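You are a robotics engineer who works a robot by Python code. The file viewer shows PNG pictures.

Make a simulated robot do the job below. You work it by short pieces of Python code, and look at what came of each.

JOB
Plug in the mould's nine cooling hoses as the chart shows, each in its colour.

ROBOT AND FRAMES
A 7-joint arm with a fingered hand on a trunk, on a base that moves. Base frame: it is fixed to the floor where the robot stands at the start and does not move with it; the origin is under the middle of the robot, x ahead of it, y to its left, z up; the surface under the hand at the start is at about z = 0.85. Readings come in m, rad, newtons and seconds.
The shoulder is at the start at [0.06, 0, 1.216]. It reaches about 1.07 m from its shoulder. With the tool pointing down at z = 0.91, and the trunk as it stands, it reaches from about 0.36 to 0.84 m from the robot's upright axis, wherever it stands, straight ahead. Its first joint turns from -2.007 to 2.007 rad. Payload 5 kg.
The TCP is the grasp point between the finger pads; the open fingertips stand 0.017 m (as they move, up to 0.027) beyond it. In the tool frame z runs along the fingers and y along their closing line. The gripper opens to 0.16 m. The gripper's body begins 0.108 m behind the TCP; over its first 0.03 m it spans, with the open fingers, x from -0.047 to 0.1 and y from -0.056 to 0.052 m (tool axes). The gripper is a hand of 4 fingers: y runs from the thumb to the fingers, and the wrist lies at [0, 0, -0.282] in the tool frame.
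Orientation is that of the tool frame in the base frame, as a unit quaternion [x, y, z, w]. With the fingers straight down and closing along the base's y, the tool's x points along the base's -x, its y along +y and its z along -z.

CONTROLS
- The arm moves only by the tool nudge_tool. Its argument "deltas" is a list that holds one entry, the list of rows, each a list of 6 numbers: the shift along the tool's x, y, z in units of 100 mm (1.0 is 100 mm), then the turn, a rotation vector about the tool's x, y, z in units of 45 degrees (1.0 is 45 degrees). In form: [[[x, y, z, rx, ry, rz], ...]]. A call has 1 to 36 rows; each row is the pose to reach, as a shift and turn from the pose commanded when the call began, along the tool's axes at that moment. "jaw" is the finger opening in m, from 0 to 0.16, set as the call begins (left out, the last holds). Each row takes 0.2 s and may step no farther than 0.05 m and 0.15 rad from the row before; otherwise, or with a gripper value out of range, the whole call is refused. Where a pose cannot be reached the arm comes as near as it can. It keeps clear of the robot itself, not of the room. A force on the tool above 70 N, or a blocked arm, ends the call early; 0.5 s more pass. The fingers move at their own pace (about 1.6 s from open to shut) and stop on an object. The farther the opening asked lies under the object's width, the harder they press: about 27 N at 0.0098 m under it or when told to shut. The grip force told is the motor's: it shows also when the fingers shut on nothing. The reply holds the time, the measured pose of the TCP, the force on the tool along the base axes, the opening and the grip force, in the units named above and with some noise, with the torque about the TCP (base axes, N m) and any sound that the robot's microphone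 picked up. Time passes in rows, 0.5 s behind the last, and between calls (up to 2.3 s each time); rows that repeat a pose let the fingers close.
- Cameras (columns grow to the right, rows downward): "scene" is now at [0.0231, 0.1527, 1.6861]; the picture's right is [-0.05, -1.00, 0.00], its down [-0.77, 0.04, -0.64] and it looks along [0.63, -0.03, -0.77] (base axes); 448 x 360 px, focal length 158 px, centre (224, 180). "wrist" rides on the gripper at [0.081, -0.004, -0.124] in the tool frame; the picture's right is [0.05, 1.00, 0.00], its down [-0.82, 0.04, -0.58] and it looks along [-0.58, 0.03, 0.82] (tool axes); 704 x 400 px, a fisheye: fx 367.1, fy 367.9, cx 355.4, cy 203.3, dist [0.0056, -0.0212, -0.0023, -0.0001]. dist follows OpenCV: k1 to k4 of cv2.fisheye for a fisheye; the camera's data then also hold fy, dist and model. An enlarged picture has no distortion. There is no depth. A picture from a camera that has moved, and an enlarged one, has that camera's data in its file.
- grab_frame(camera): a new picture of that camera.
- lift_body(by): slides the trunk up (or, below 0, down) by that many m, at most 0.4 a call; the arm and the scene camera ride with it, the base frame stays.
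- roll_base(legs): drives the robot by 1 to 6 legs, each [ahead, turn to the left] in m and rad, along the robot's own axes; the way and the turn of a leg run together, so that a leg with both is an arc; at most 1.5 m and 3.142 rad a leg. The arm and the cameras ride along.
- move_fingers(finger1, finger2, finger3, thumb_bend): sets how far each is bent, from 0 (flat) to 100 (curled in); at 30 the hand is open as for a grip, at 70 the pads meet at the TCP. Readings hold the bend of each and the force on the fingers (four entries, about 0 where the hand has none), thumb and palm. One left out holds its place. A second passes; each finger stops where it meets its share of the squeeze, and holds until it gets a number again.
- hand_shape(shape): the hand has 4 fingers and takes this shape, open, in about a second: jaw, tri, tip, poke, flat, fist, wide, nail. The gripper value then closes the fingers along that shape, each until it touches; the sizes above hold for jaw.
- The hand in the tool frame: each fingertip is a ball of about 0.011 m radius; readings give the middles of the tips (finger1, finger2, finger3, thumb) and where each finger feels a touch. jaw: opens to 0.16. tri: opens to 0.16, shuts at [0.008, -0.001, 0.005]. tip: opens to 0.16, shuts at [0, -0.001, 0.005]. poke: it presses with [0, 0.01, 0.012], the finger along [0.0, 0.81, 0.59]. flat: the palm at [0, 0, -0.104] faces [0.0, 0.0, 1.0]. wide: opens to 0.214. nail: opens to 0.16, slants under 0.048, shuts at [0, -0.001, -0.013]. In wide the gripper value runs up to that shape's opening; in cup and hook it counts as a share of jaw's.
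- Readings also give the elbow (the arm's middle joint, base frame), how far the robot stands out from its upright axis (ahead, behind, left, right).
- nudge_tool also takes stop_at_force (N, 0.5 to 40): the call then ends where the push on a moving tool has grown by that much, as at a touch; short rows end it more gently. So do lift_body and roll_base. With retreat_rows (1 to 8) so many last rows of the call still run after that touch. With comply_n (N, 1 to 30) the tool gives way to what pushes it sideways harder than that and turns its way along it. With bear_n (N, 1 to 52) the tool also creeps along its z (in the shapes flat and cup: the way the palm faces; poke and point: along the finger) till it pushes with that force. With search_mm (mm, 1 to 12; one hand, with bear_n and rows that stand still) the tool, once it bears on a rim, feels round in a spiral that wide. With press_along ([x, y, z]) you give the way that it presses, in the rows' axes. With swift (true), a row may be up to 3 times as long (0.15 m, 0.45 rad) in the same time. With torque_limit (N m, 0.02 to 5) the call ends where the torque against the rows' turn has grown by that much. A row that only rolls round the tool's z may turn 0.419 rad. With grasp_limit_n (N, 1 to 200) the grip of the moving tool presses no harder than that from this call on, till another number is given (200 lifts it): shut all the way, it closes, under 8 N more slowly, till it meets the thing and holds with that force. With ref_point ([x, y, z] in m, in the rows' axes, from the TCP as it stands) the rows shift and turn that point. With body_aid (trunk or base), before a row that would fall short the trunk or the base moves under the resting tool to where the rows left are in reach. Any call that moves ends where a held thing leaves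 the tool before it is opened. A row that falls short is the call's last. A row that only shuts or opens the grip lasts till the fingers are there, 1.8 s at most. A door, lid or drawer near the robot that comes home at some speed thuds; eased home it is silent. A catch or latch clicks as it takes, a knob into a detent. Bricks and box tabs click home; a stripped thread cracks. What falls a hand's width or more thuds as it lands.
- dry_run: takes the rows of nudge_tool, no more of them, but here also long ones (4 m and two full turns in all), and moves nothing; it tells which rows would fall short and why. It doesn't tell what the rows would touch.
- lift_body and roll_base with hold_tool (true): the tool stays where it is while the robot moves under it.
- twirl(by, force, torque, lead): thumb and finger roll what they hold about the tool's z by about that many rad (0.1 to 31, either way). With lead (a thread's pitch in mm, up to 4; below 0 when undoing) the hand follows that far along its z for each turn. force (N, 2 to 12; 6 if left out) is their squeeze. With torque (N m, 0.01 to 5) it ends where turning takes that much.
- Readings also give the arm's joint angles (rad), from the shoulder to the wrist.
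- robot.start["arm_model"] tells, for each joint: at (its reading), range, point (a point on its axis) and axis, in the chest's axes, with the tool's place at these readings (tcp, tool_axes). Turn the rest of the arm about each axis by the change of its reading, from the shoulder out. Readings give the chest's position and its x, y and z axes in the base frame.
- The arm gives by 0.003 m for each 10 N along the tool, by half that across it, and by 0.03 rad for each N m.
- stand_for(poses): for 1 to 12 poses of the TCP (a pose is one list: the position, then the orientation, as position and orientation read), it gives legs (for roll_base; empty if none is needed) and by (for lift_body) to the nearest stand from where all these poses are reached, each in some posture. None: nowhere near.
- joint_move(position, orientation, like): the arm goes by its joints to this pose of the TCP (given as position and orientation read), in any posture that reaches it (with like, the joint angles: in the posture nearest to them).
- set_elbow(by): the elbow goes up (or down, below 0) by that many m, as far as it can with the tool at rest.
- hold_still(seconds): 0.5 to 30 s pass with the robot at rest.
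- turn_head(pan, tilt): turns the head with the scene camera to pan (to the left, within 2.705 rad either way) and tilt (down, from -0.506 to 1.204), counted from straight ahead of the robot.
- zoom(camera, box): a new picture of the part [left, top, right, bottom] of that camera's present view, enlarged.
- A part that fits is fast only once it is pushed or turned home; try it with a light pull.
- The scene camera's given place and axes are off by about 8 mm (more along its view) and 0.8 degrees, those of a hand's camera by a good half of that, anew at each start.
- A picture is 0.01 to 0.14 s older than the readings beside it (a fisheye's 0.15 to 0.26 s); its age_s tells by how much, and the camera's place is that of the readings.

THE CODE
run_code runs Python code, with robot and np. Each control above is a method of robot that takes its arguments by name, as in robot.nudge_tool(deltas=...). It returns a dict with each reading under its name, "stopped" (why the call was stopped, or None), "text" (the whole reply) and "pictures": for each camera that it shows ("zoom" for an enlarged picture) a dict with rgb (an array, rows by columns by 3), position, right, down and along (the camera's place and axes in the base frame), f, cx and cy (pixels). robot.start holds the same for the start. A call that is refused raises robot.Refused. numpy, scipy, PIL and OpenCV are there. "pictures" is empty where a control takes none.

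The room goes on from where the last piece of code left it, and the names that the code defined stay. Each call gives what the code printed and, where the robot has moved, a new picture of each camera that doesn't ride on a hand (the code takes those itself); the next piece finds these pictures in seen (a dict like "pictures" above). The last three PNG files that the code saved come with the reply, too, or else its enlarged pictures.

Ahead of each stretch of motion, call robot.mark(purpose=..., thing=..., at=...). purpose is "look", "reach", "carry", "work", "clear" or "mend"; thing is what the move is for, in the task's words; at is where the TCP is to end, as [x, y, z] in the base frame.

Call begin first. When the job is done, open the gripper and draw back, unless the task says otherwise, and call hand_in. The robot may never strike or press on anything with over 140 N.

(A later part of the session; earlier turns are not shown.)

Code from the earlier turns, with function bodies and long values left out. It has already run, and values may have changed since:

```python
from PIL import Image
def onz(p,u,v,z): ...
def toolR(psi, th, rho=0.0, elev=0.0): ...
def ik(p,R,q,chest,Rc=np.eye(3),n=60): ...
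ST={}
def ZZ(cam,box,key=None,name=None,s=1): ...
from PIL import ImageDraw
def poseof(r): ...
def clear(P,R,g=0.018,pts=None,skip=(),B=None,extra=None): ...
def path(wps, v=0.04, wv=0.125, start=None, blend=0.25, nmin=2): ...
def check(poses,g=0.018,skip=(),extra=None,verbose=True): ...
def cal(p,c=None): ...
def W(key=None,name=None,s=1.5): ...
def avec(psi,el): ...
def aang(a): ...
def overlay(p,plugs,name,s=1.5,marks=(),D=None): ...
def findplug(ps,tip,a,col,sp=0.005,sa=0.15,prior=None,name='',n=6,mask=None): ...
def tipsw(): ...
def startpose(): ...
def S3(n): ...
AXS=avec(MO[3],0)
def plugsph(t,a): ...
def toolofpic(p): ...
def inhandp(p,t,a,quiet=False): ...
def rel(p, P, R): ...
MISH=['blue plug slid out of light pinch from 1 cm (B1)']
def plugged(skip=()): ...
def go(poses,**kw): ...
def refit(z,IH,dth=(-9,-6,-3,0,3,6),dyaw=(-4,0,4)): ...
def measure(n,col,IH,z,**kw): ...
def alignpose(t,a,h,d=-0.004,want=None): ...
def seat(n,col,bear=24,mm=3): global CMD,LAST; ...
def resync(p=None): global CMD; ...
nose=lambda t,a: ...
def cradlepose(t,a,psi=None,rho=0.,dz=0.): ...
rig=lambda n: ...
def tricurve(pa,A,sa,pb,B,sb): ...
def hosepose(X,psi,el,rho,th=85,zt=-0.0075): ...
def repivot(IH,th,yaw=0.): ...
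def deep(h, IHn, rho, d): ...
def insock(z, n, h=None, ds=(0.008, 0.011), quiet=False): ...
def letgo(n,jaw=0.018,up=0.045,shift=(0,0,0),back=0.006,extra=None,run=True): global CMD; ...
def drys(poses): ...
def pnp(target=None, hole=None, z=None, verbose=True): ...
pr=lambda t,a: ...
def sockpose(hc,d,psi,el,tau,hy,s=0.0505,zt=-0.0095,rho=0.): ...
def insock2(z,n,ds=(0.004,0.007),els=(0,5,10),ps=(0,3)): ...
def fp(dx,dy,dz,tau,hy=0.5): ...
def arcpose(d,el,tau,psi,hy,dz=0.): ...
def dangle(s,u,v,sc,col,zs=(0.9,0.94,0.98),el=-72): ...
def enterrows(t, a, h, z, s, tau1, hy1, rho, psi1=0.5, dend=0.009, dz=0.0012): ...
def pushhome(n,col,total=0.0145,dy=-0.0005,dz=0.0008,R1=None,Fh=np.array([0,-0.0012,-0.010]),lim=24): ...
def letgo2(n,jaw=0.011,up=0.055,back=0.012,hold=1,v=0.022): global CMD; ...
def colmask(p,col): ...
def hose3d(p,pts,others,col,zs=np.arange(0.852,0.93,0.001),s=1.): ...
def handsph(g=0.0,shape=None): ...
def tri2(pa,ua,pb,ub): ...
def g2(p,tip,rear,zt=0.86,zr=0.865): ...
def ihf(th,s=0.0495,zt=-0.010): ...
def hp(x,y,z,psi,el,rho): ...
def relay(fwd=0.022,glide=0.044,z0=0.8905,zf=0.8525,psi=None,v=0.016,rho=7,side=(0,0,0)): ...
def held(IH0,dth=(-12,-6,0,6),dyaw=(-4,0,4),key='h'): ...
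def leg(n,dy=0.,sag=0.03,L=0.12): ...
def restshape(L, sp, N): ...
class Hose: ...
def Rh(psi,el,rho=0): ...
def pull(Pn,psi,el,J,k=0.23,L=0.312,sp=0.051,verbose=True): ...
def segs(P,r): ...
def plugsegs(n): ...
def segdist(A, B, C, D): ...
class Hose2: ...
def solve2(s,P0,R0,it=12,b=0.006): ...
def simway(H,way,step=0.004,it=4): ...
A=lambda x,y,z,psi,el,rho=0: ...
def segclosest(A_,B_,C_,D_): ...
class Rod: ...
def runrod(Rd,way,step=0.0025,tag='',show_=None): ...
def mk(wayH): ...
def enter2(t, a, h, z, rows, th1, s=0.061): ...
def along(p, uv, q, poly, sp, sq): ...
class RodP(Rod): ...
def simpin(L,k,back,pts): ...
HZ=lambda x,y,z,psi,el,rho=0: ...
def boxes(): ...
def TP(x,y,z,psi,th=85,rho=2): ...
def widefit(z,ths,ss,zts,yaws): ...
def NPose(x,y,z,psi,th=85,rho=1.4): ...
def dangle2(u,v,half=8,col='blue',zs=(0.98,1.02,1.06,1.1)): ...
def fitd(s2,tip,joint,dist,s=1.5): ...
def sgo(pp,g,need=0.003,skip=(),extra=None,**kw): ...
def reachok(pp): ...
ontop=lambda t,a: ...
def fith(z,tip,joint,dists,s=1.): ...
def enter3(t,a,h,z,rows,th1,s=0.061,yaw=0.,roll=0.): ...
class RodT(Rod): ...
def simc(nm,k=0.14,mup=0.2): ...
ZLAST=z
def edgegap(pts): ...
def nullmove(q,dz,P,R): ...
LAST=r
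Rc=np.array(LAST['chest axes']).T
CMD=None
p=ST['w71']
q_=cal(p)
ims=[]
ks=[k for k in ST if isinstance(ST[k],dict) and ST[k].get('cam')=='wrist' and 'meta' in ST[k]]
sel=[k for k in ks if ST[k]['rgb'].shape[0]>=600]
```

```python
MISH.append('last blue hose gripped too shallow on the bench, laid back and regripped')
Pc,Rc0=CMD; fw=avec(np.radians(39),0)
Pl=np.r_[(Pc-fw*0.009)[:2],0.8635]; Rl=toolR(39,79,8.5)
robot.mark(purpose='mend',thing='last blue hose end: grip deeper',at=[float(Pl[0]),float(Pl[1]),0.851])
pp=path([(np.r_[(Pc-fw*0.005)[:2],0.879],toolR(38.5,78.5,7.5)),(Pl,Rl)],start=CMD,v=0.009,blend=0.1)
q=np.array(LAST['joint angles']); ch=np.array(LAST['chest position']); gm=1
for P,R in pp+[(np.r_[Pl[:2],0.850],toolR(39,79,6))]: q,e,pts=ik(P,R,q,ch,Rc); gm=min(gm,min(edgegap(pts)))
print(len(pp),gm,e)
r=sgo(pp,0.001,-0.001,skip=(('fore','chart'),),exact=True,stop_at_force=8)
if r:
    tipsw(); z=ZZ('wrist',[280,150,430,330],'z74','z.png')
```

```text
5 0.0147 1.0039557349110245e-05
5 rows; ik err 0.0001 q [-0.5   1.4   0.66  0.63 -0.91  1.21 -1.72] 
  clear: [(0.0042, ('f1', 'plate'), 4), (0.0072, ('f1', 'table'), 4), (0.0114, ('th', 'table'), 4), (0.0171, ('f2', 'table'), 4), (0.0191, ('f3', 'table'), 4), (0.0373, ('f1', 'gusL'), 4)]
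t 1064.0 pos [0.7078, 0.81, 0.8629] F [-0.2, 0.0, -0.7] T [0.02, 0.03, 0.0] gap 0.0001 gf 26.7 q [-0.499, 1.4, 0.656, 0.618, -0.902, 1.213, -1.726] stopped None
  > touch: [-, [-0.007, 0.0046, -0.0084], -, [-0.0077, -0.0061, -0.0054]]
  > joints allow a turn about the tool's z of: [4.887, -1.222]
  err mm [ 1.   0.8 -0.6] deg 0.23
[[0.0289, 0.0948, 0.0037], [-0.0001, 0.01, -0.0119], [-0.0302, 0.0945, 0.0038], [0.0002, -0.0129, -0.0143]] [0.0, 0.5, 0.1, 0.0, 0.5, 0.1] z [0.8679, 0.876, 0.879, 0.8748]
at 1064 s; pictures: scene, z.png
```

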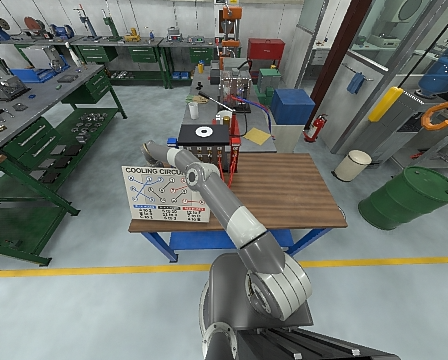

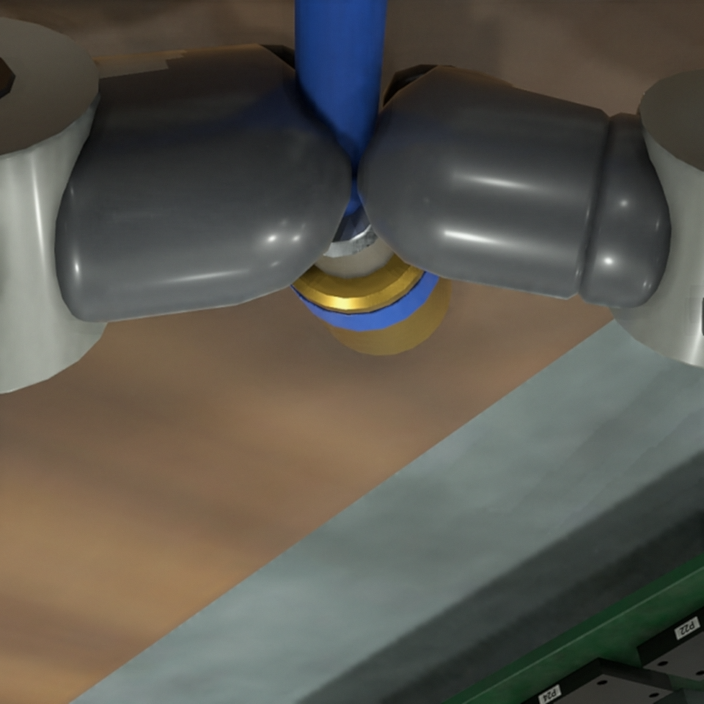

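```python
Pc,Rc0=CMD
Pl=np.r_[(Pc-fw*0.001)[:2],0.8535]; Rl=toolR(42,79,6.5)
pp=[(Pc,Rc0)]*3+path([(Pl,Rl)],start=CMD,v=0.005,blend=0.1)
r=go(pp,jaw=0.0125,exact=True,stop_at_force=5); tipsw()
z=ZZ('wrist',[280,150,430,330],'z75')
P,R=toolofpic(z); a0=avec(np.radians(47),np.radians(-9)); t0=P+R@np.array([0,-0.001,-0.011])+a0*0.06
t,a=findplug([z],t0,a0,'blue',sp=0.003,name='at grip'); inhandp(z,t,a); overlay(z,[(t,a)],'o.png',1); print(len(pp))
```

```text
t 1066.5 pos [0.7065, 0.8076, 0.8535] F [-0.3, -0.6, -0.1] T [0.02, 0.0, 0.01] gap 0.0135 gf 0.0 q [-0.513, 1.414, 0.646, 0.604, -0.916, 1.218, -1.775] stopped None
  > joints allow a turn about the tool's z of: [4.887, -1.222]
  err mm [ 0.5 -0.9  0. ] deg 0.33
[[0.0298, 0.1169, -0.0076], [-0.0002, 0.0176, -0.0115], [-0.0305, 0.1247, -0.0155], [-0.0007, -0.0186, -0.0138]] [0.0, 0.0, 0.0, 0.0, 0.1, 0.0] z [0.869, 0.8668, 0.8891, 0.8649]
at grip tip [0.7466 0.8482 0.8577] psi 48.1 el 0.0 inl (92, 470)
  in hand: s 0.0599 off [ 0.0013 -0.0024  0.0073] theta 78.3 yaw 6.3 tip [-0.057   0.0026  0.0065]
7
at 1067 s; pictures: scene, o.png
```

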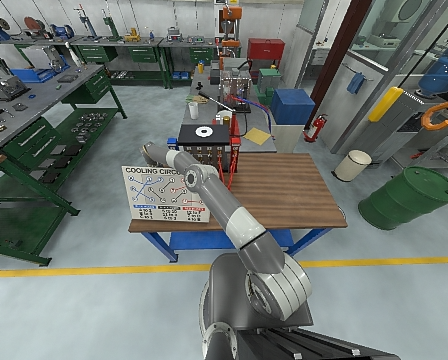

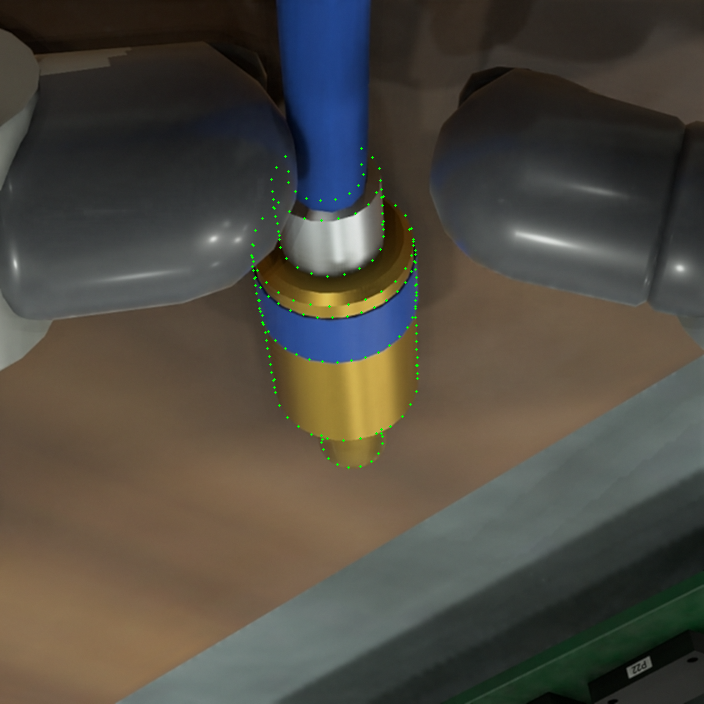

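```python
X=t-a*0.0598
G=rel(z,*hosepose(X,44,0,5,79.5,-0.0105)); print(G[0])
pp=path([G],start=CMD,v=0.003,nmin=3)
q=np.array(LAST['joint angles']); ch=np.array(LAST['chest position']); gm=1
for P,R in pp: q,e,pts=ik(P,R,q,ch,Rc); gm=min(gm,min(edgegap(pts)))
print(len(pp),gm,e,reachok(pp))
r=go(pp,exact=True,stop_at_force=4); tipsw(); print(r['force'])
z=ZZ('wrist',[280,150,430,330],'z76')
t,a=findplug([z],t,a,'blue',sp=0.002,name='at grip'); inhandp(z,t,a); overlay(z,[(t,a)],'o.png',1);
```

```text
[0.7071 0.8067 0.8482]
4 0.0131 3.682192622187669e-05 every row is in reach
t 1068.2 pos [0.7084, 0.8065, 0.8511] F [-1.6, 0.4, 1.8] T [-0.01, -0.01, -0.01] gap 0.0135 gf 0.1 q [-0.539, 1.438, 0.628, 0.546, -0.932, 1.264, -1.834] stopped stopped in row 4: the force on the tool changed by as much as was asked; the commanded pose now lies on the row's line, as far along as the tool got
  > touch: [-, -, -, [0.0077, -0.0203, -0.0039]]
  > joints allow a turn about the tool's z of: [5.061, -1.222]
  > stopped in row 4: the force on the tool changed by as much as was asked; the commanded pose now lies on the row's line, as far along as the tool got
  err mm [ 1.3 -0.2  2.9] deg 0.27
[[0.0301, 0.1232, -0.0149], [-0.0002, 0.0176, -0.0115], [-0.0305, 0.1247, -0.0155], [0.0, -0.0174, -0.014]] [0.0, 0.0, 0.0, 0.1, 2.1, 0.0] z [0.871, 0.8639, 0.8826, 0.8633]
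[-1.6, 0.4, 1.8]
at grip tip [0.7484 0.8458 0.8586] psi 48.1 el -0.0 inl (106, 490)
  in hand: s 0.0600 off [ 0.0007 -0.0009  0.004 ] theta 79.3 yaw 4.3 tip [-0.0581  0.0021  0.0021]
at 1068 s; pictures: scene, o.png
```

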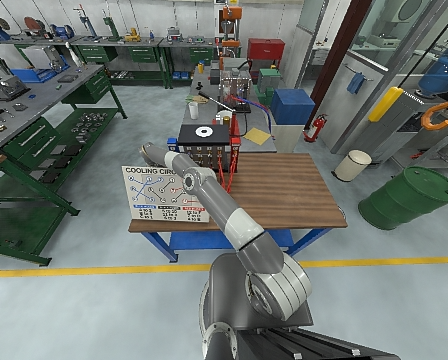

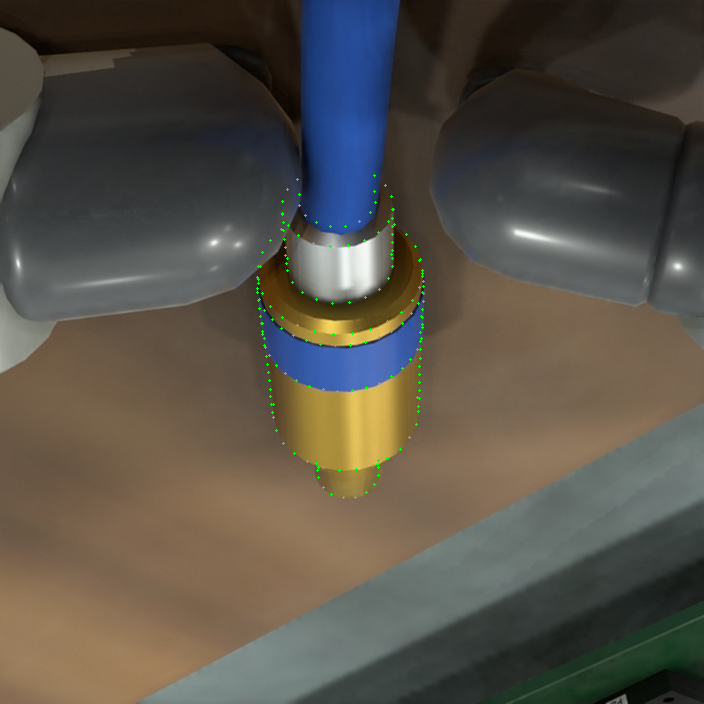

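```python
Pg,Rg=startpose()
robot.mark(purpose='carry',thing='last blue plug to socket 2',at=[0.725,0.516,1.025])
pp=[(Pg,Rg)]*3+path([(Pg+[0,0,0.008],Rg),(Pg+[0.003,-0.008,0.036],toolR(38,80,6))],start=(Pg,Rg),v=0.012,blend=0.1)
r=go(pp,jaw=0.0); tipsw()
z,t,a,IH=held(ihf(76,0.060,-0.009),dyaw=(-3,1,5)); p=W('w77','w.png')
```

```text
t 1071.1 pos [0.7107, 0.7994, 0.8858] F [0.0, -0.5, 0.1] T [-0.01, 0.03, -0.03] gap 0.0023 gf 12.5 q [-0.504, 1.354, 0.621, 0.634, -0.909, 1.264, -1.721] stopped None
  > joints allow a turn about the tool's z of: [4.887, -1.222]
  err mm [-0.7  0.9 -1.3] deg 0.43
[[0.0301, 0.0959, 0.0047], [0.0011, 0.0111, -0.0122], [-0.0293, 0.094, 0.0039], [-0.0006, -0.0149, -0.0141]] [0.0, 0.0, 0.1, 0.1, 0.2, 0.1] z [0.8866, 0.8988, 0.8976, 0.898]
held tip [0.7547 0.8287 0.8661] psi 32.4 el -27.9 inl 10
  in hand: s 0.0642 off [0.0008 0.005  0.0021] theta 52.6 yaw -7.8 tip [-0.0497 -0.0052  0.0278]
at 1071 s; pictures: scene, o.png, w.png
```

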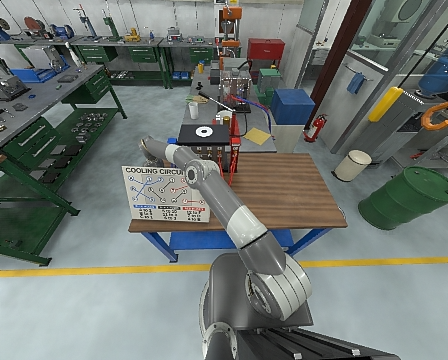

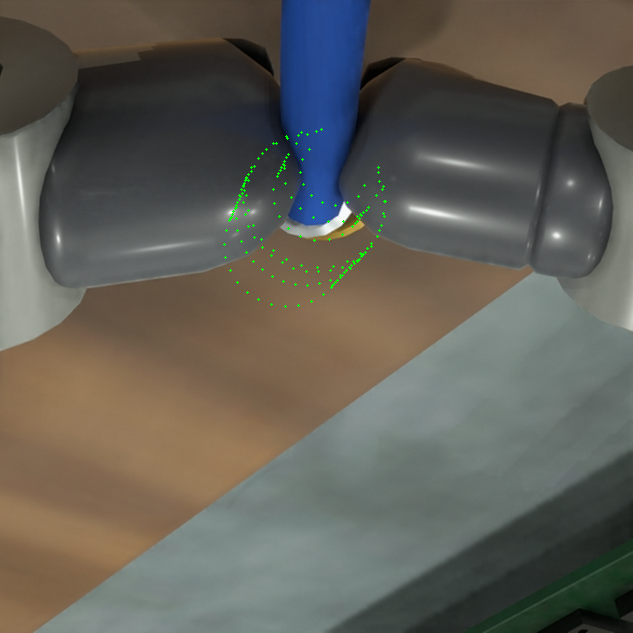

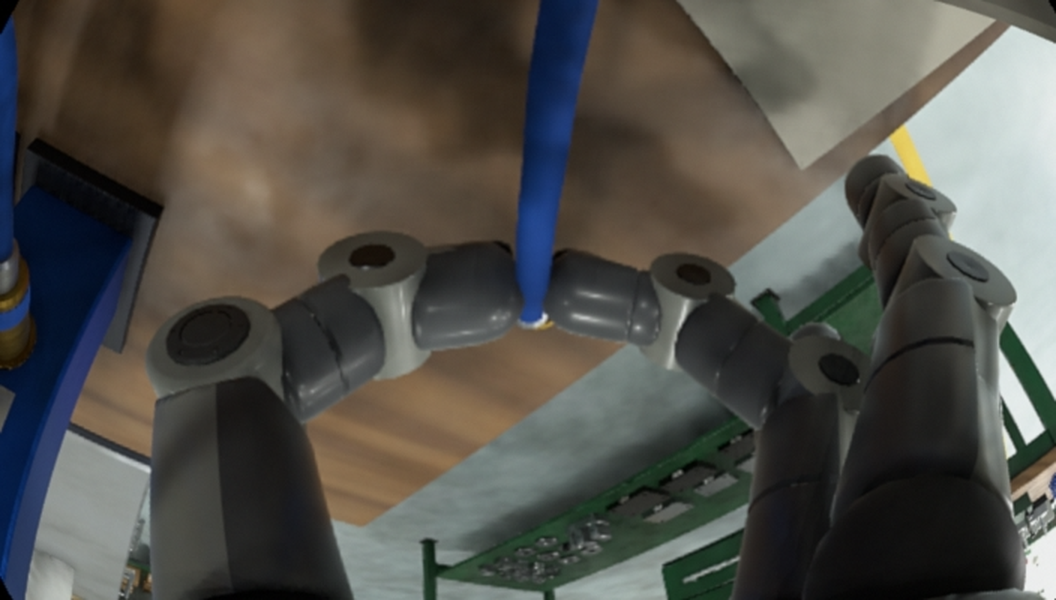

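```python
Pc,Rc0=CMD; fw=avec(np.radians(44),0)
Pl=np.r_[(Pc-fw*0.012)[:2],0.8605]; Rl=toolR(41,81,9.5)
robot.mark(purpose='mend',thing='last blue hose end: grip closer to the ferrule',at=[float(Pl[0]),float(Pl[1]),0.851])
pp=path([(np.r_[(Pc-fw*0.008)[:2],0.876],toolR(39.5,80.5,8)),(Pl,Rl)],start=CMD,v=0.009,blend=0.1)
q=np.array(LAST['joint angles']); ch=np.array(LAST['chest position']); gm=1
for P,R in pp+[(np.r_[Pl[:2],0.850],toolR(44,81,5.5))]: q,e,pts=ik(P,R,q,ch,Rc); gm=min(gm,min(edgegap(pts)))
print(len(pp),gm,e)
r=sgo(pp,0.001,-0.001,skip=(('fore','chart'),),exact=True,stop_at_force=8)
if r:
    tipsw(); z=ZZ('wrist',[280,150,430,330],'z78','z.png')
```

```text
5 0.0213 1.7019039314905919e-06
5 rows; ik err 0.0002 q [-0.46  1.38  0.66  0.67 -0.88  1.23 -1.8 ] 
  clear: [(0.0039, ('f1', 'plate'), 4), (0.0069, ('f1', 'table'), 4), (0.0079, ('th', 'table'), 4), (0.0143, ('f2', 'table'), 4), (0.0161, ('f3', 'table'), 4), (0.0226, ('f1', 'gusL'), 4)]
t 1072.8 pos [0.7029, 0.7908, 0.8583] F [-0.4, 0.9, 0.1] T [0.01, 0.02, 0.0] gap 0.0024 gf 13.0 q [-0.456, 1.386, 0.661, 0.672, -0.873, 1.229, -1.798] stopped None
  > joints allow a turn about the tool's z of: [5.061, -1.222]
  err mm [ 0.1  0.6 -2.2] deg 0.42
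[[0.0299, 0.094, 0.0045], [0.0008, 0.0114, -0.0115], [-0.0297, 0.0982, 0.0043], [-0.0006, -0.0149, -0.0141]] [0.1, 0.1, 0.1, 0.1, 0.0, 0.0] z [0.8655, 0.8713, 0.8756, 0.8695]
at 1073 s; pictures: scene, z.png
```

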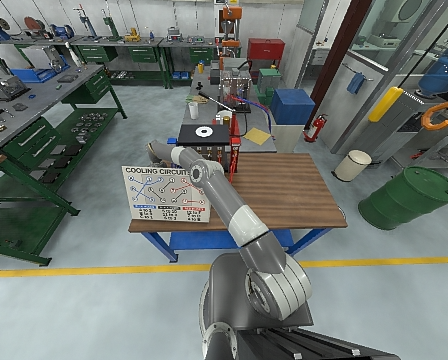

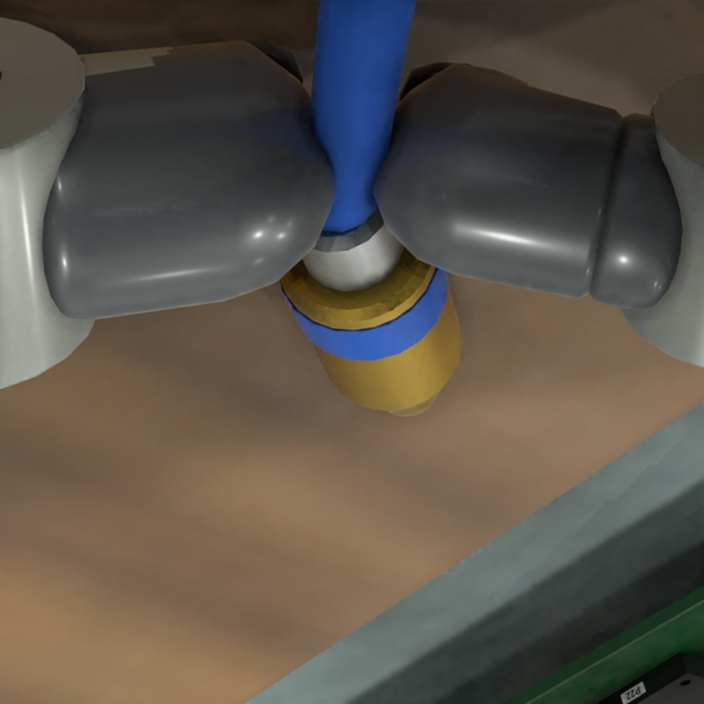

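```python
z=ST['z78']; P,R=toolofpic(z); a0=avec(np.radians(55),np.radians(-14)); t0=P+R@np.array([-0.008,-0.001,-0.010])+a0*0.052
t,a=findplug([z],t0,a0,'blue',sp=0.003,name='laid'); inhandp(z,t,a); overlay(z,[(t,a)],'o.png',1)
psi=np.degrees(aang(a)[0]); sh=0.052*np.radians(max(psi-49,0)); print('shift',sh)
```

```text
laid tip [0.7349 0.8348 0.8553] psi 57.4 el -12.3 inl (67, 282)
  in hand: s 0.0606 off [ 0.0004 -0.0026  0.0023] theta 65.6 yaw 13.6 tip [-0.0532  0.0101  0.0137]
shift 0.007646954481088045
at 1073 s; pictures: o.png
```

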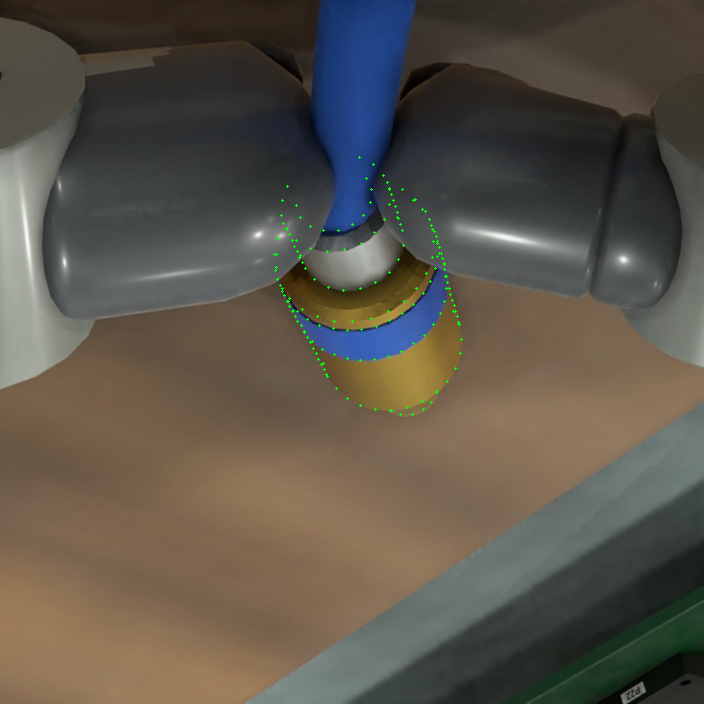

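```python
Pc,Rc0=CMD; lf=avec(np.radians(52+90),0)
P1=Pc+lf*0.009+[0,0,0.0003]; R1=toolR(44,81.5,9.5)
pp=path([(P1,R1)],start=CMD,v=0.006)
fw=avec(np.radians(47),0); P2=np.r_[(P1+fw*0.0025)[:2]+[0.0004,-0.0004],0.8535]; R2=toolR(45,81.5,6)
p2=[(P1,R1)]*3+path([(P2,R2)],start=(P1,R1),v=0.004,blend=0.1)
q=np.array(LAST['joint angles']); gm=1
for P,R in pp+p2+[(np.r_[P2[:2],0.849],R2)]: q,e,pts=ik(P,R,q,ch,Rc); gm=min(gm,min(edgegap(pts)))
print(len(pp),gm,e)
if gm>0.008:
  r=sgo(pp,0.001,-0.001,skip=(('fore','chart'),),exact=True,stop_at_force=8)
  if r and not r['stopped']:
    r=go(p2,jaw=0.0125,exact=True,stop_at_force=5); tipsw()
    z=ZZ('wrist',[280,150,430,330],'z79')
    P,R=toolofpic(z); a0=avec(np.radians(49),0); t0=P+R@np.array([0,-0.001,-0.007])+a0*0.058
    t,a=findplug([z],t0,a0,'blue',sp=0.003,name='at grip'); inhandp(z,t,a); overlay(z,[(t,a)],'o.png',1)
```

```text
4 0.0177 2.556851186121422e-05
4 rows; ik err 0.0001 q [-0.48  1.39  0.66  0.64 -0.88  1.27 -1.86] 
  clear: [(0.004, ('f1', 'plate'), 0), (0.007, ('f1', 'table'), 0), (0.0079, ('th', 'table'), 0), (0.0143, ('f2', 'table'), 0), (0.0161, ('f3', 'table'), 0), (0.0188, ('f1', 'gusL'), 3)]
t 1074.2 pos [0.6953, 0.7964, 0.8587] F [-0.9, 0.3, -0.5] T [0.0, 0.02, -0.02] gap 0.0024 gf 12.1 q [-0.469, 1.395, 0.668, 0.648, -0.873, 1.258, -1.861] stopped None
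  > joints allow a turn about the tool's z of: [5.061, -1.222]
  err mm [-0.4  0.7 -2.1] deg 0.73
t 1076.8 pos [0.6975, 0.7975, 0.8518] F [0.0, 0.5, 0.9] T [-0.02, -0.01, -0.04] gap 0.0128 gf 0.0 q [-0.508, 1.405, 0.632, 0.62, -0.906, 1.265, -1.85] stopped None
  > joints allow a turn about the tool's z of: [5.061, -1.222]
  err mm [-0.3  0.4 -1.7] deg 0.65
[[0.03, 0.1236, -0.0143], [0.0003, 0.0175, -0.0121], [-0.0295, 0.1243, -0.0137], [0.0007, -0.0187, -0.0131]] [0.0, 0.1, 0.1, 0.0, 0.0, 0.0] z [0.8754, 0.8656, 0.8838, 0.8624]
at grip tip [0.7423 0.8338 0.8534] psi 42.3 el -16.9 inl (89, 251)
  in hand: s 0.0606 off [-0.0031  0.0005 -0.0064] theta 64.7 yaw -4.2 tip [-0.0577 -0.0054  0.0063]
at 1077 s; pictures: scene, o.png
```

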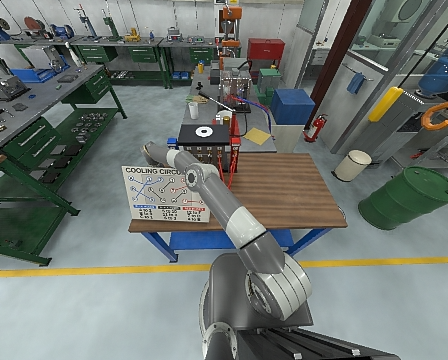

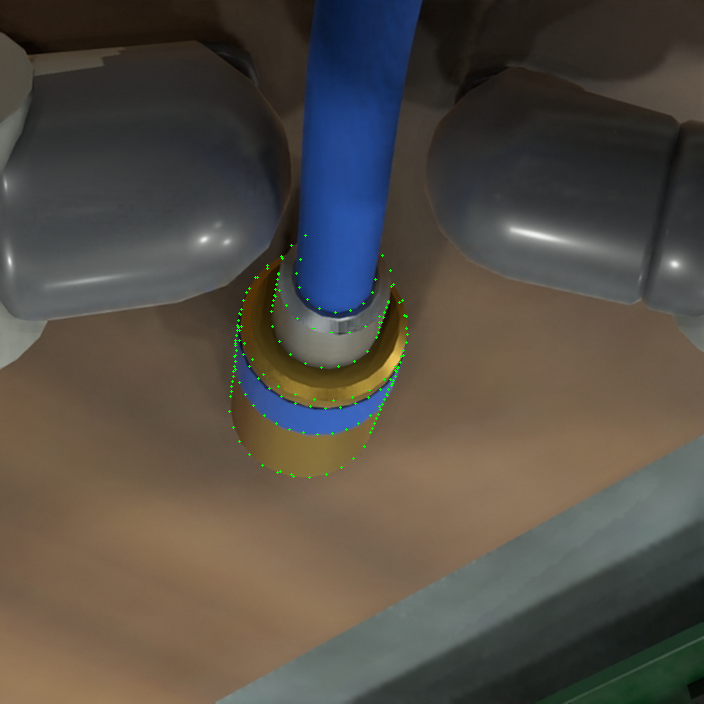

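```python
X=t-a*0.0570
G=rel(z,*hosepose(X,43,0,7,82,-0.0125)); print(G[0],CMD[0])
pp=path([G],start=CMD,v=0.004,nmin=2)
q=np.array(LAST['joint angles']); ch=np.array(LAST['chest position']); gm=1
for P,R in pp+[(G[0]-[0,0,0.007],G[1])]: q,e,pts=ik(P,R,q,ch,Rc); gm=min(gm,min(edgegap(pts)))
print(len(pp),gm,e,reachok(pp))
r=go(pp,exact=True); tipsw()
z=ZZ('wrist',[280,150,430,330],'z80')
t,a=findplug([z],t,a,'blue',sp=0.002,name='at grip'); inhandp(z,t,a); overlay(z,[(t,a)],'o.png',1);
P,R=toolofpic(z); print('joint in tool',R.T@(t-a*0.052-P))
```

```text
[0.7019 0.8005 0.8598] [0.6978 0.7971 0.8535]
4 0.0179 7.029416563175156e-05 every row is in reach
t 1078.0 pos [0.7009, 0.8023, 0.8586] F [0.4, -0.3, -0.6] T [0.01, 0.0, 0.03] gap 0.0128 gf 0.1 q [-0.536, 1.438, 0.625, 0.517, -0.902, 1.339, -1.878] stopped None
  > joints allow a turn about the tool's z of: [5.061, -1.047]
  err mm [-1.   1.8 -1.2] deg 0.51
[[0.03, 0.1236, -0.0143], [0.0003, 0.0175, -0.0121], [-0.0295, 0.1243, -0.0137], [0.0007, -0.0187, -0.0131]] [0.1, 0.0, 0.1, 0.1, 0.0, 0.0] z [0.8844, 0.8727, 0.8921, 0.869]
at grip tip [0.7413 0.8351 0.8515] psi 42.5 el -17.4 inl (92, 288)
  in hand: s 0.0571 off [0.0001 0.0002 0.0002] theta 64.8 yaw -2.5 tip [-0.0515 -0.0038  0.0115]
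joint in tool [-0.0045 -0.0015 -0.0106]
at 1078 s; pictures: scene, o.png
```

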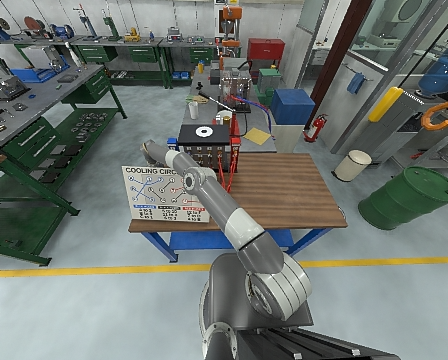

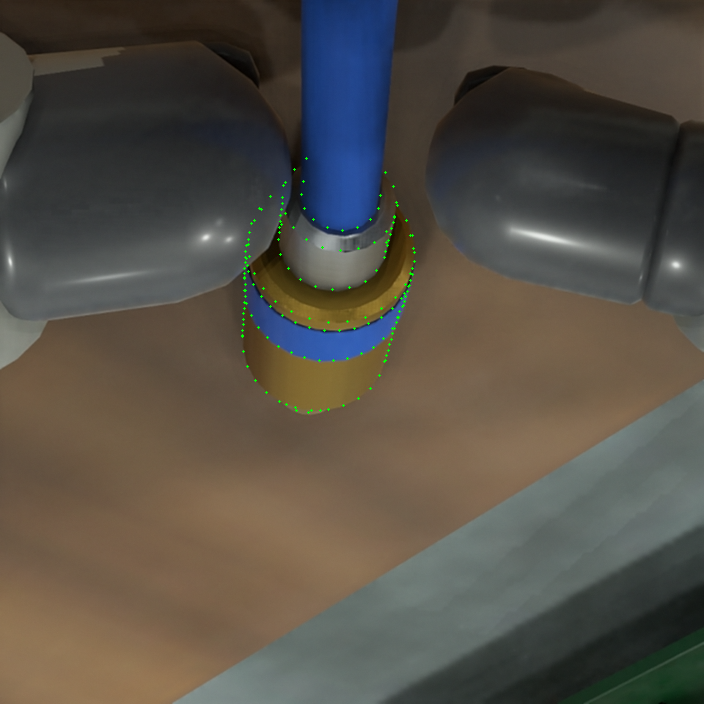

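```python
Pg,Rg=CMD
robot.mark(purpose='carry',thing='last blue plug to socket 2',at=[0.725,0.516,1.025])
Rd=toolR(43,82,8); fw=avec(np.radians(43),0)
pp=[(Pg,Rg)]*2+[(Pg-[0,0,0.003],Rg),(Pg-[0,0,0.0065]-fw*0.001,Rd)]
pp+=path([(Pg+[0,0,0.008],Rd),(Pg+[0.008,-0.010,0.04],toolR(36,80,6))],start=pp[-1],v=0.014,blend=0.1)
r=go(pp,jaw=0.0,exact=True); tipsw()
z,t,a,IH=held(ihf(68,0.058,-0.012),dyaw=(-4,0,4)); p=W('w81','w.png')
```

```text
t 1080.7 pos [0.7097, 0.7901, 0.898] F [0.1, 0.3, -0.2] T [-0.01, 0.0, -0.02] gap 0.0019 gf 21.2 q [-0.482, 1.302, 0.606, 0.712, -0.887, 1.237, -1.67] stopped None
  > touch: [-, [-0.0052, 0.0046, -0.0096], -, [-0.0058, -0.0061, -0.01]]
  > joints allow a turn about the tool's z of: [4.887, -1.396]
  err mm [-0.2 -0.4 -1.8] deg 0.51
[[0.03, 0.0945, 0.0049], [0.0, 0.0106, -0.0107], [-0.0299, 0.095, 0.0054], [0.0, -0.0144, -0.0142]] [0.0, 2.1, 0.0, 0.0, 2.8, 0.0] z [0.8988, 0.9097, 0.9085, 0.9103]
held tip [0.7508 0.8219 0.8959] psi 39.2 el -15.4 inl 66
  in hand: s 0.0573 off [-0.0001  0.0008 -0.0002] theta 64.5 yaw 1.2 tip [-0.0517  0.0005  0.0115]
at 1081 s; pictures: scene, o.png, w.png
```

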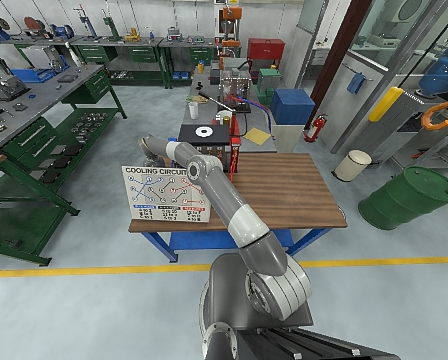

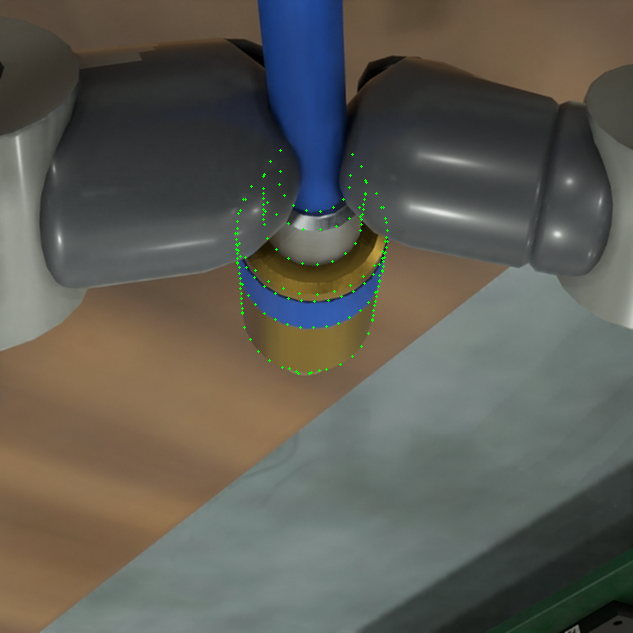

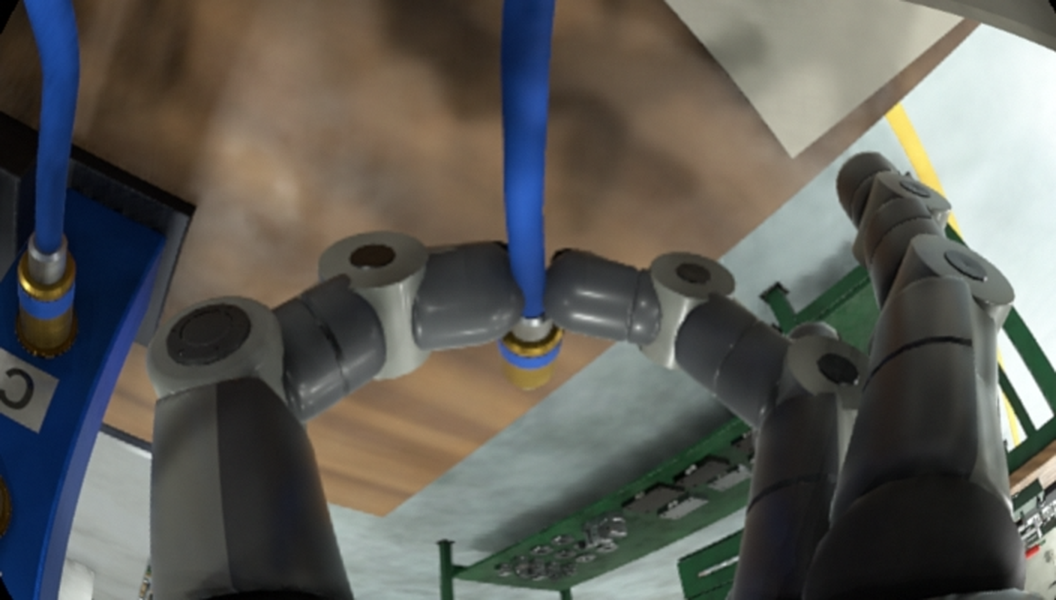

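```python
JT=IH[0]-IH[1]*0.052; print(JT,IH)
def sp2(d,el,th,yaw=0,rho=0,n='2',psi=0.,off=(0,0,0)):
    a_=avec(np.radians(psi)+aang(AXS)[0],np.radians(el)); tip=S3(n)+AXS*d+np.array(off); R=toolR(yaw+np.degrees(aang(AXS)[0]),th,rho); return tip-a_*0.052-R@JT,R
print(AXS)
ex=plugged()
for d,el,th in((-0.020,-9,73.5),(-0.020,-11.5,76),(-0.015,-7,71.5),(-0.012,-7,71.5),(-0.012,-11.5,76),(0.0,-7,71.5),(0.0,-11.5,76),(0.004,-10,74.5)):
    P,R=sp2(d,el,th); print(d,el,th,np.round(P,4),clear(P,R,0.002,None,(),None,ex)[:4])
for d in(0.009,0.014,0.02):
  for th in(70,73,76):
    for yaw,rho in((0,0),(2,-3),(2,0),(0,3)):
        P,R=sp2(d,0,th,yaw,rho); print(d,th,yaw,rho,clear(P,R,0.002,None,(),None,ex)[:4])
```

```text
[-0.0048 -0.0006 -0.0109] (array([-0.0517,  0.0005,  0.0115]), array([-0.9021,  0.0215,  0.4311]))
[ 1.     -0.0031  0.    ]
-0.02 -9 73.5 [0.7224 0.5167 1.0305] [(0.0129, 'cam', 'chart'), (0.0164, 'f3', 'p1'), (0.0197, 'th', 'p3'), (0.0227, 'f2', 'p1')]
-0.02 -11.5 76 [0.7223 0.5167 1.0328] [(0.0169, 'f3', 'p1'), (0.0197, 'cam', 'chart'), (0.0202, 'th', 'p3'), (0.0233, 'f2', 'p1')]
-0.015 -7 71.5 [0.7276 0.5166 1.0286] [(0.0136, 'cam', 'chart'), (0.0148, 'f3', 'p1'), (0.0159, 'th', 'p3'), (0.0188, 'f2', 'p1')]
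-0.012 -7 71.5 [0.7306 0.5166 1.0286] [(0.0141, 'th', 'p3'), (0.0142, 'f3', 'p1'), (0.0166, 'cam', 'chart'), (0.017, 'f2', 'p1')]
-0.012 -11.5 76 [0.7303 0.5166 1.0328] [(0.015, 'f3', 'p1'), (0.0154, 'th', 'p3'), (0.0185, 'f2', 'p1'), (0.0237, 'f3', 'top')]
0.0 -7 71.5 [0.7426 0.5166 1.0286] [(0.0091, 'th', 'p3'), (0.0107, 'f3', 'p1'), (0.0117, 'f2', 'p1'), (0.0142, 'f3', 'mould')]
0.0 -11.5 76 [0.7423 0.5166 1.0328] [(0.0111, 'th', 'p3'), (0.0116, 'f3', 'p1'), (0.0124, 'f3', 'top'), (0.014, 'f2', 'p1')]
0.004 -10 74.5 [0.7463 0.5166 1.0314] [(0.0096, 'f3', 'top'), (0.0098, 'th', 'p3'), (0.0102, 'f3', 'mould'), (0.0111, 'f3', 'p1')]
0.009 70 0 0 [(0.0037, 'th', 'p3'), (0.0054, 'f3', 'mould'), (0.0068, 'f2', 'p1'), (0.0085, 'f3', 'p1')]
0.009 70 2 -3 [(0.0052, 'f2', 'p1'), (0.0054, 'th', 'p3'), (0.0073, 'f3', 'p1'), (0.0087, 'f3', 'mould')]
0.009 70 2 0 [(0.0034, 'th', 'p3'), (0.0073, 'f2', 'p1'), (0.0087, 'f3', 'mould'), (0.0091, 'f3', 'p1')]
0.009 70 0 3 [(0.0019, 'th', 'p3'), (0.0054, 'f3', 'mould'), (0.0083, 'f3', 'top'), (0.009, 'f2', 'p1')]
0.009 73 0 0 [(0.004, 'th', 'p3'), (0.0058, 'f3', 'mould'), (0.0071, 'f2', 'p1'), (0.0075, 'f3', 'top')]
0.009 73 2 -3 [(0.0054, 'f2', 'p1'), (0.0059, 'th', 'p3'), (0.0065, 'f3', 'p1'), (0.0091, 'f3', 'mould')]
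0.009 73 2 0 [(0.0038, 'th', 'p3'), (0.0075, 'f2', 'p1'), (0.0085, 'f3', 'p1'), (0.0091, 'f3', 'mould')]
0.009 73 0 3 [(0.0021, 'th', 'p3'), (0.0058, 'f3', 'mould'), (0.0065, 'f3', 'top'), (0.0091, 'f3', 'p1')]
0.009 76 0 0 [(0.0043, 'th', 'p3'), (0.0061, 'f3', 'top'), (0.0062, 'f3', 'mould'), (0.0072, 'f3', 'p1')]
0.009 76 2 -3 [(0.0056, 'f2', 'p1'), (0.0057, 'f3', 'p1'), (0.0063, 'th', 'p3'), (0.0095, 'f3', 'mould')]
0.009 76 2 0 [(0.0042, 'th', 'p3'), (0.0077, 'f3', 'p1'), (0.0078, 'f2', 'p1'), (0.0085, 'f3', 'top')]
0.009 76 0 3 [(0.0024, 'th', 'p3'), (0.0049, 'f3', 'top'), (0.0062, 'f3', 'mould'), (0.0087, 'f3', 'p1')]
0.014 70 0 0 [(0.0004, 'f3', 'mould'), (0.0039, 'th', 'p3'), (0.0043, 'f3', 'top'), (0.0069, 'f2', 'p1')]
0.014 70 2 -3 [(0.0037, 'f3', 'mould'), (0.005, 'f2', 'p1'), (0.0055, 'th', 'p3'), (0.007, 'f3', 'p1')]
0.014 70 2 0 [(0.0035, 'th', 'p3'), (0.0037, 'f3', 'mould'), (0.0067, 'f3', 'top'), (0.0071, 'f2', 'p1')]
0.014 70 0 3 [(0.0004, 'f3', 'mould'), (0.0021, 'th', 'p3'), (0.0033, 'f3', 'top'), (0.0089, 'f2', 'p1')]
0.014 73 0 0 [(0.0008, 'f3', 'mould'), (0.0029, 'f3', 'top'), (0.0041, 'th', 'p3'), (0.0073, 'f2', 'p1')]
0.014 73 2 -3 [(0.0041, 'f3', 'mould'), (0.0054, 'f2', 'p1'), (0.0058, 'th', 'p3'), (0.0064, 'f3', 'p1')]
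0.014 73 2 0 [(0.0038, 'th', 'p3'), (0.0041, 'f3', 'mould'), (0.0052, 'f3', 'top'), (0.0075, 'f2', 'p1')]
0.014 73 0 3 [(0.0008, 'f3', 'mould'), (0.0016, 'f3', 'top'), (0.0022, 'th', 'p3'), (0.0091, 'f2', 'p1')]
0.014 76 0 0 [(0.0012, 'f3', 'mould'), (0.0017, 'f3', 'top'), (0.0044, 'th', 'p3'), (0.0072, 'f3', 'p1')]
0.014 76 2 -3 [(0.0045, 'f3', 'mould'), (0.0046, 'f3', 'top'), (0.0058, 'f2', 'p1'), (0.0059, 'f3', 'p1')]
0.014 76 2 0 [(0.0039, 'f3', 'top'), (0.0041, 'th', 'p3'), (0.0046, 'f3', 'mould'), (0.0079, 'f2', 'p1')]
0.014 76 0 3 [(0.0001, 'f3', 'top'), (0.0012, 'f3', 'mould'), (0.0024, 'th', 'p3'), (0.0087, 'f3', 'p1')]
0.02 70 0 0 [(-0.0056, 'f3', 'mould'), (-0.0011, 'f3', 'top'), (0.0028, 'th', 'p3'), (0.0061, 'f2', 'p1')]
0.02 70 2 -3 [(-0.0023, 'f3', 'mould'), (0.0032, 'f3', 'top'), (0.0041, 'th', 'p3'), (0.0049, 'f2', 'p1')]
0.02 70 2 0 [(-0.0023, 'f3', 'mould'), (0.0011, 'f3', 'top'), (0.0021, 'th', 'p3'), (0.0069, 'f2', 'p1')]
0.02 70 0 3 [(-0.0056, 'f3', 'mould'), (-0.0026, 'f3', 'top'), (0.001, 'th', 'p3'), (0.0074, 'f2', 'p1')]
0.02 73 0 0 [(-0.0052, 'f3', 'mould'), (-0.0021, 'f3', 'top'), (0.0029, 'th', 'p3'), (0.0062, 'f2', 'p1')]
0.02 73 2 -3 [(-0.0019, 'f3', 'mould'), (0.0012, 'f3', 'top'), (0.0043, 'th', 'p3'), (0.0049, 'f2', 'p1')]
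0.02 73 2 0 [(-0.0019, 'f3', 'mould'), (-0.0001, 'f3', 'top'), (0.0023, 'th', 'p3'), (0.0069, 'f2', 'p1')]
0.02 73 0 3 [(-0.0052, 'f3', 'mould'), (-0.0041, 'f3', 'top'), (0.0011, 'th', 'p3'), (0.0075, 'f2', 'p1')]
0.02 76 0 0 [(-0.0048, 'f3', 'mould'), (-0.0038, 'f3', 'top'), (0.003, 'th', 'p3'), (0.0063, 'f2', 'p1')]
0.02 76 2 -3 [(-0.0015, 'f3', 'mould'), (-0.0014, 'f3', 'top'), (0.0045, 'th', 'p3'), (0.0049, 'f2', 'p1')]
0.02 76 2 0 [(-0.0015, 'f3', 'top'), (-0.0014, 'f3', 'mould'), (0.0025, 'th', 'p3'), (0.0069, 'f2', 'p1')]
0.02 76 0 3 [(-0.0054, 'f3', 'top'), (-0.0048, 'f3', 'mould'), (0.0011, 'th', 'p3'), (0.0076, 'f2', 'p1')]
at 1081 s; pictures: none, as the robot has not moved
```

```python
G=sp2(-0.019,-8.5,73,1,-1.5)
Gh=(G[0]+[-0.002,0.004,0.035],toolR(1,76,0))
wp=[(np.array([0.718,0.778,0.955]),toolR(27,84,5)),(np.array([0.72,0.765,1.03]),toolR(16,85,4)),(np.array([0.718,0.735,1.092]),toolR(7,82,2)),(np.array([0.714,0.64,1.103]),toolR(1,78,1)),(np.array([0.717,0.545,1.095]),toolR(0,77,0)),Gh]
pp=path(wp,start=CMD,v=0.028,blend=0.2); print(len(pp),reachok(pp))
o=check(pp,0.002,(),plugged())
B=boxes(); wo={}
for i,(P,R) in enumerate(pp):
    s=plugsph(P+R@IH[0],R@IH[1])
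    for bk,(c,Rb,h) in B.items():
        l=np.abs((s[:,:3]-c)@Rb)-h; dist=(np.linalg.norm(np.maximum(l,0),axis=1)+np.minimum(l.max(1),0)-s[:,3]).min()
        wo[bk]=min(wo.get(bk,(1,0)),(round(float(dist),4),i))
    for ek,es in plugged().items():
        dist=(np.linalg.norm(s[:,None,:3]-es[None,:,:3],axis=2)-s[:,None,3]-es[None,:,3]).min(); wo[ek]=min(wo.get(ek,(1,0)),(round(float(dist),4),i))
print(sorted((v,k) for k,v in wo.items())[:4])
```

```text
17 every row is in reach
17 rows; ik err 0.0002 q [-0.1   0.64  0.51  1.5  -0.81  1.06 -1.09] 
  clear: [(0.0185, ('th', 'pA'), 3), (0.0186, ('cam', 'chart'), 3), (0.0278, ('f3', 'top'), 15), (0.0312, ('th', 'pB'), 1), (0.0367, ('f3', 'p1'), 16), (0.0372, ('f3', 'mould'), 16)]
[((0.0121, 15), 'top'), ((0.0209, 16), 'mould'), ((0.0273, 9), 'postL'), ((0.0494, 15), 'p1')]
at 1081 s; pictures: scene
```

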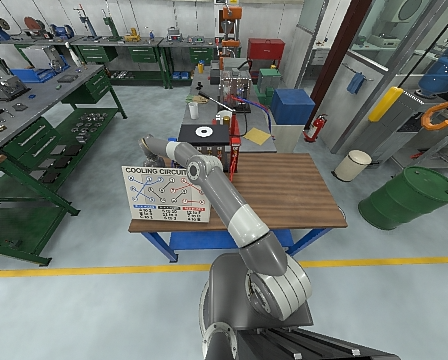

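```python
pp=path(wp[:4],start=CMD,v=0.028,blend=0.2)
r=sgo(pp,0.002,0.008,exact=True); tipsw()
z,t,a,IH2=held(IH,dth=(-8,-4,0,4)); p=W('w82','w.png')
```

```text
13 rows; ik err 0.0002 q [-0.32  0.76  0.49  1.17 -0.87  1.34 -1.11] 
  clear: [(0.0188, ('cam', 'chart'), 3), (0.0193, ('th', 'pA'), 3), (0.0314, ('th', 'pB'), 1), (0.0425, ('palm', 'pA'), 0), (0.0429, ('th', 'postL'), 2), (0.0432, ('palm', 'postL'), 3)]
t 1083.9 pos [0.7141, 0.6399, 1.1] F [0.2, -0.4, -0.7] T [0.02, -0.07, -0.03] gap 0.0015 gf 27.1 q [-0.307, 0.764, 0.508, 1.18, -0.873, 1.325, -1.101] stopped None
  > touch: [-, [-0.0051, 0.0043, -0.0105], -, [-0.007, -0.0054, -0.011]]
  > joints allow a turn about the tool's z of: [5.585, -1.92]
  err mm [ 0.1 -0.1 -3. ] deg 0.41
[[0.03, 0.0945, 0.0049], [0.0003, 0.0114, -0.0117], [-0.0302, 0.0946, 0.0055], [0.0, -0.0144, -0.0142]] [0.0, 2.9, 0.0, 0.0, 4.4, 0.0] z [1.0912, 1.1116, 1.1029, 1.1136]
held tip [0.7663 0.6428 1.1024] psi 4.2 el -11.0 inl 83
  in hand: s 0.0589 off [ 0.      0.0007 -0.    ] theta 67.2 yaw 3.0 tip [-0.0542  0.0023  0.0098]
at 1084 s; pictures: scene, o.png, w.png
```

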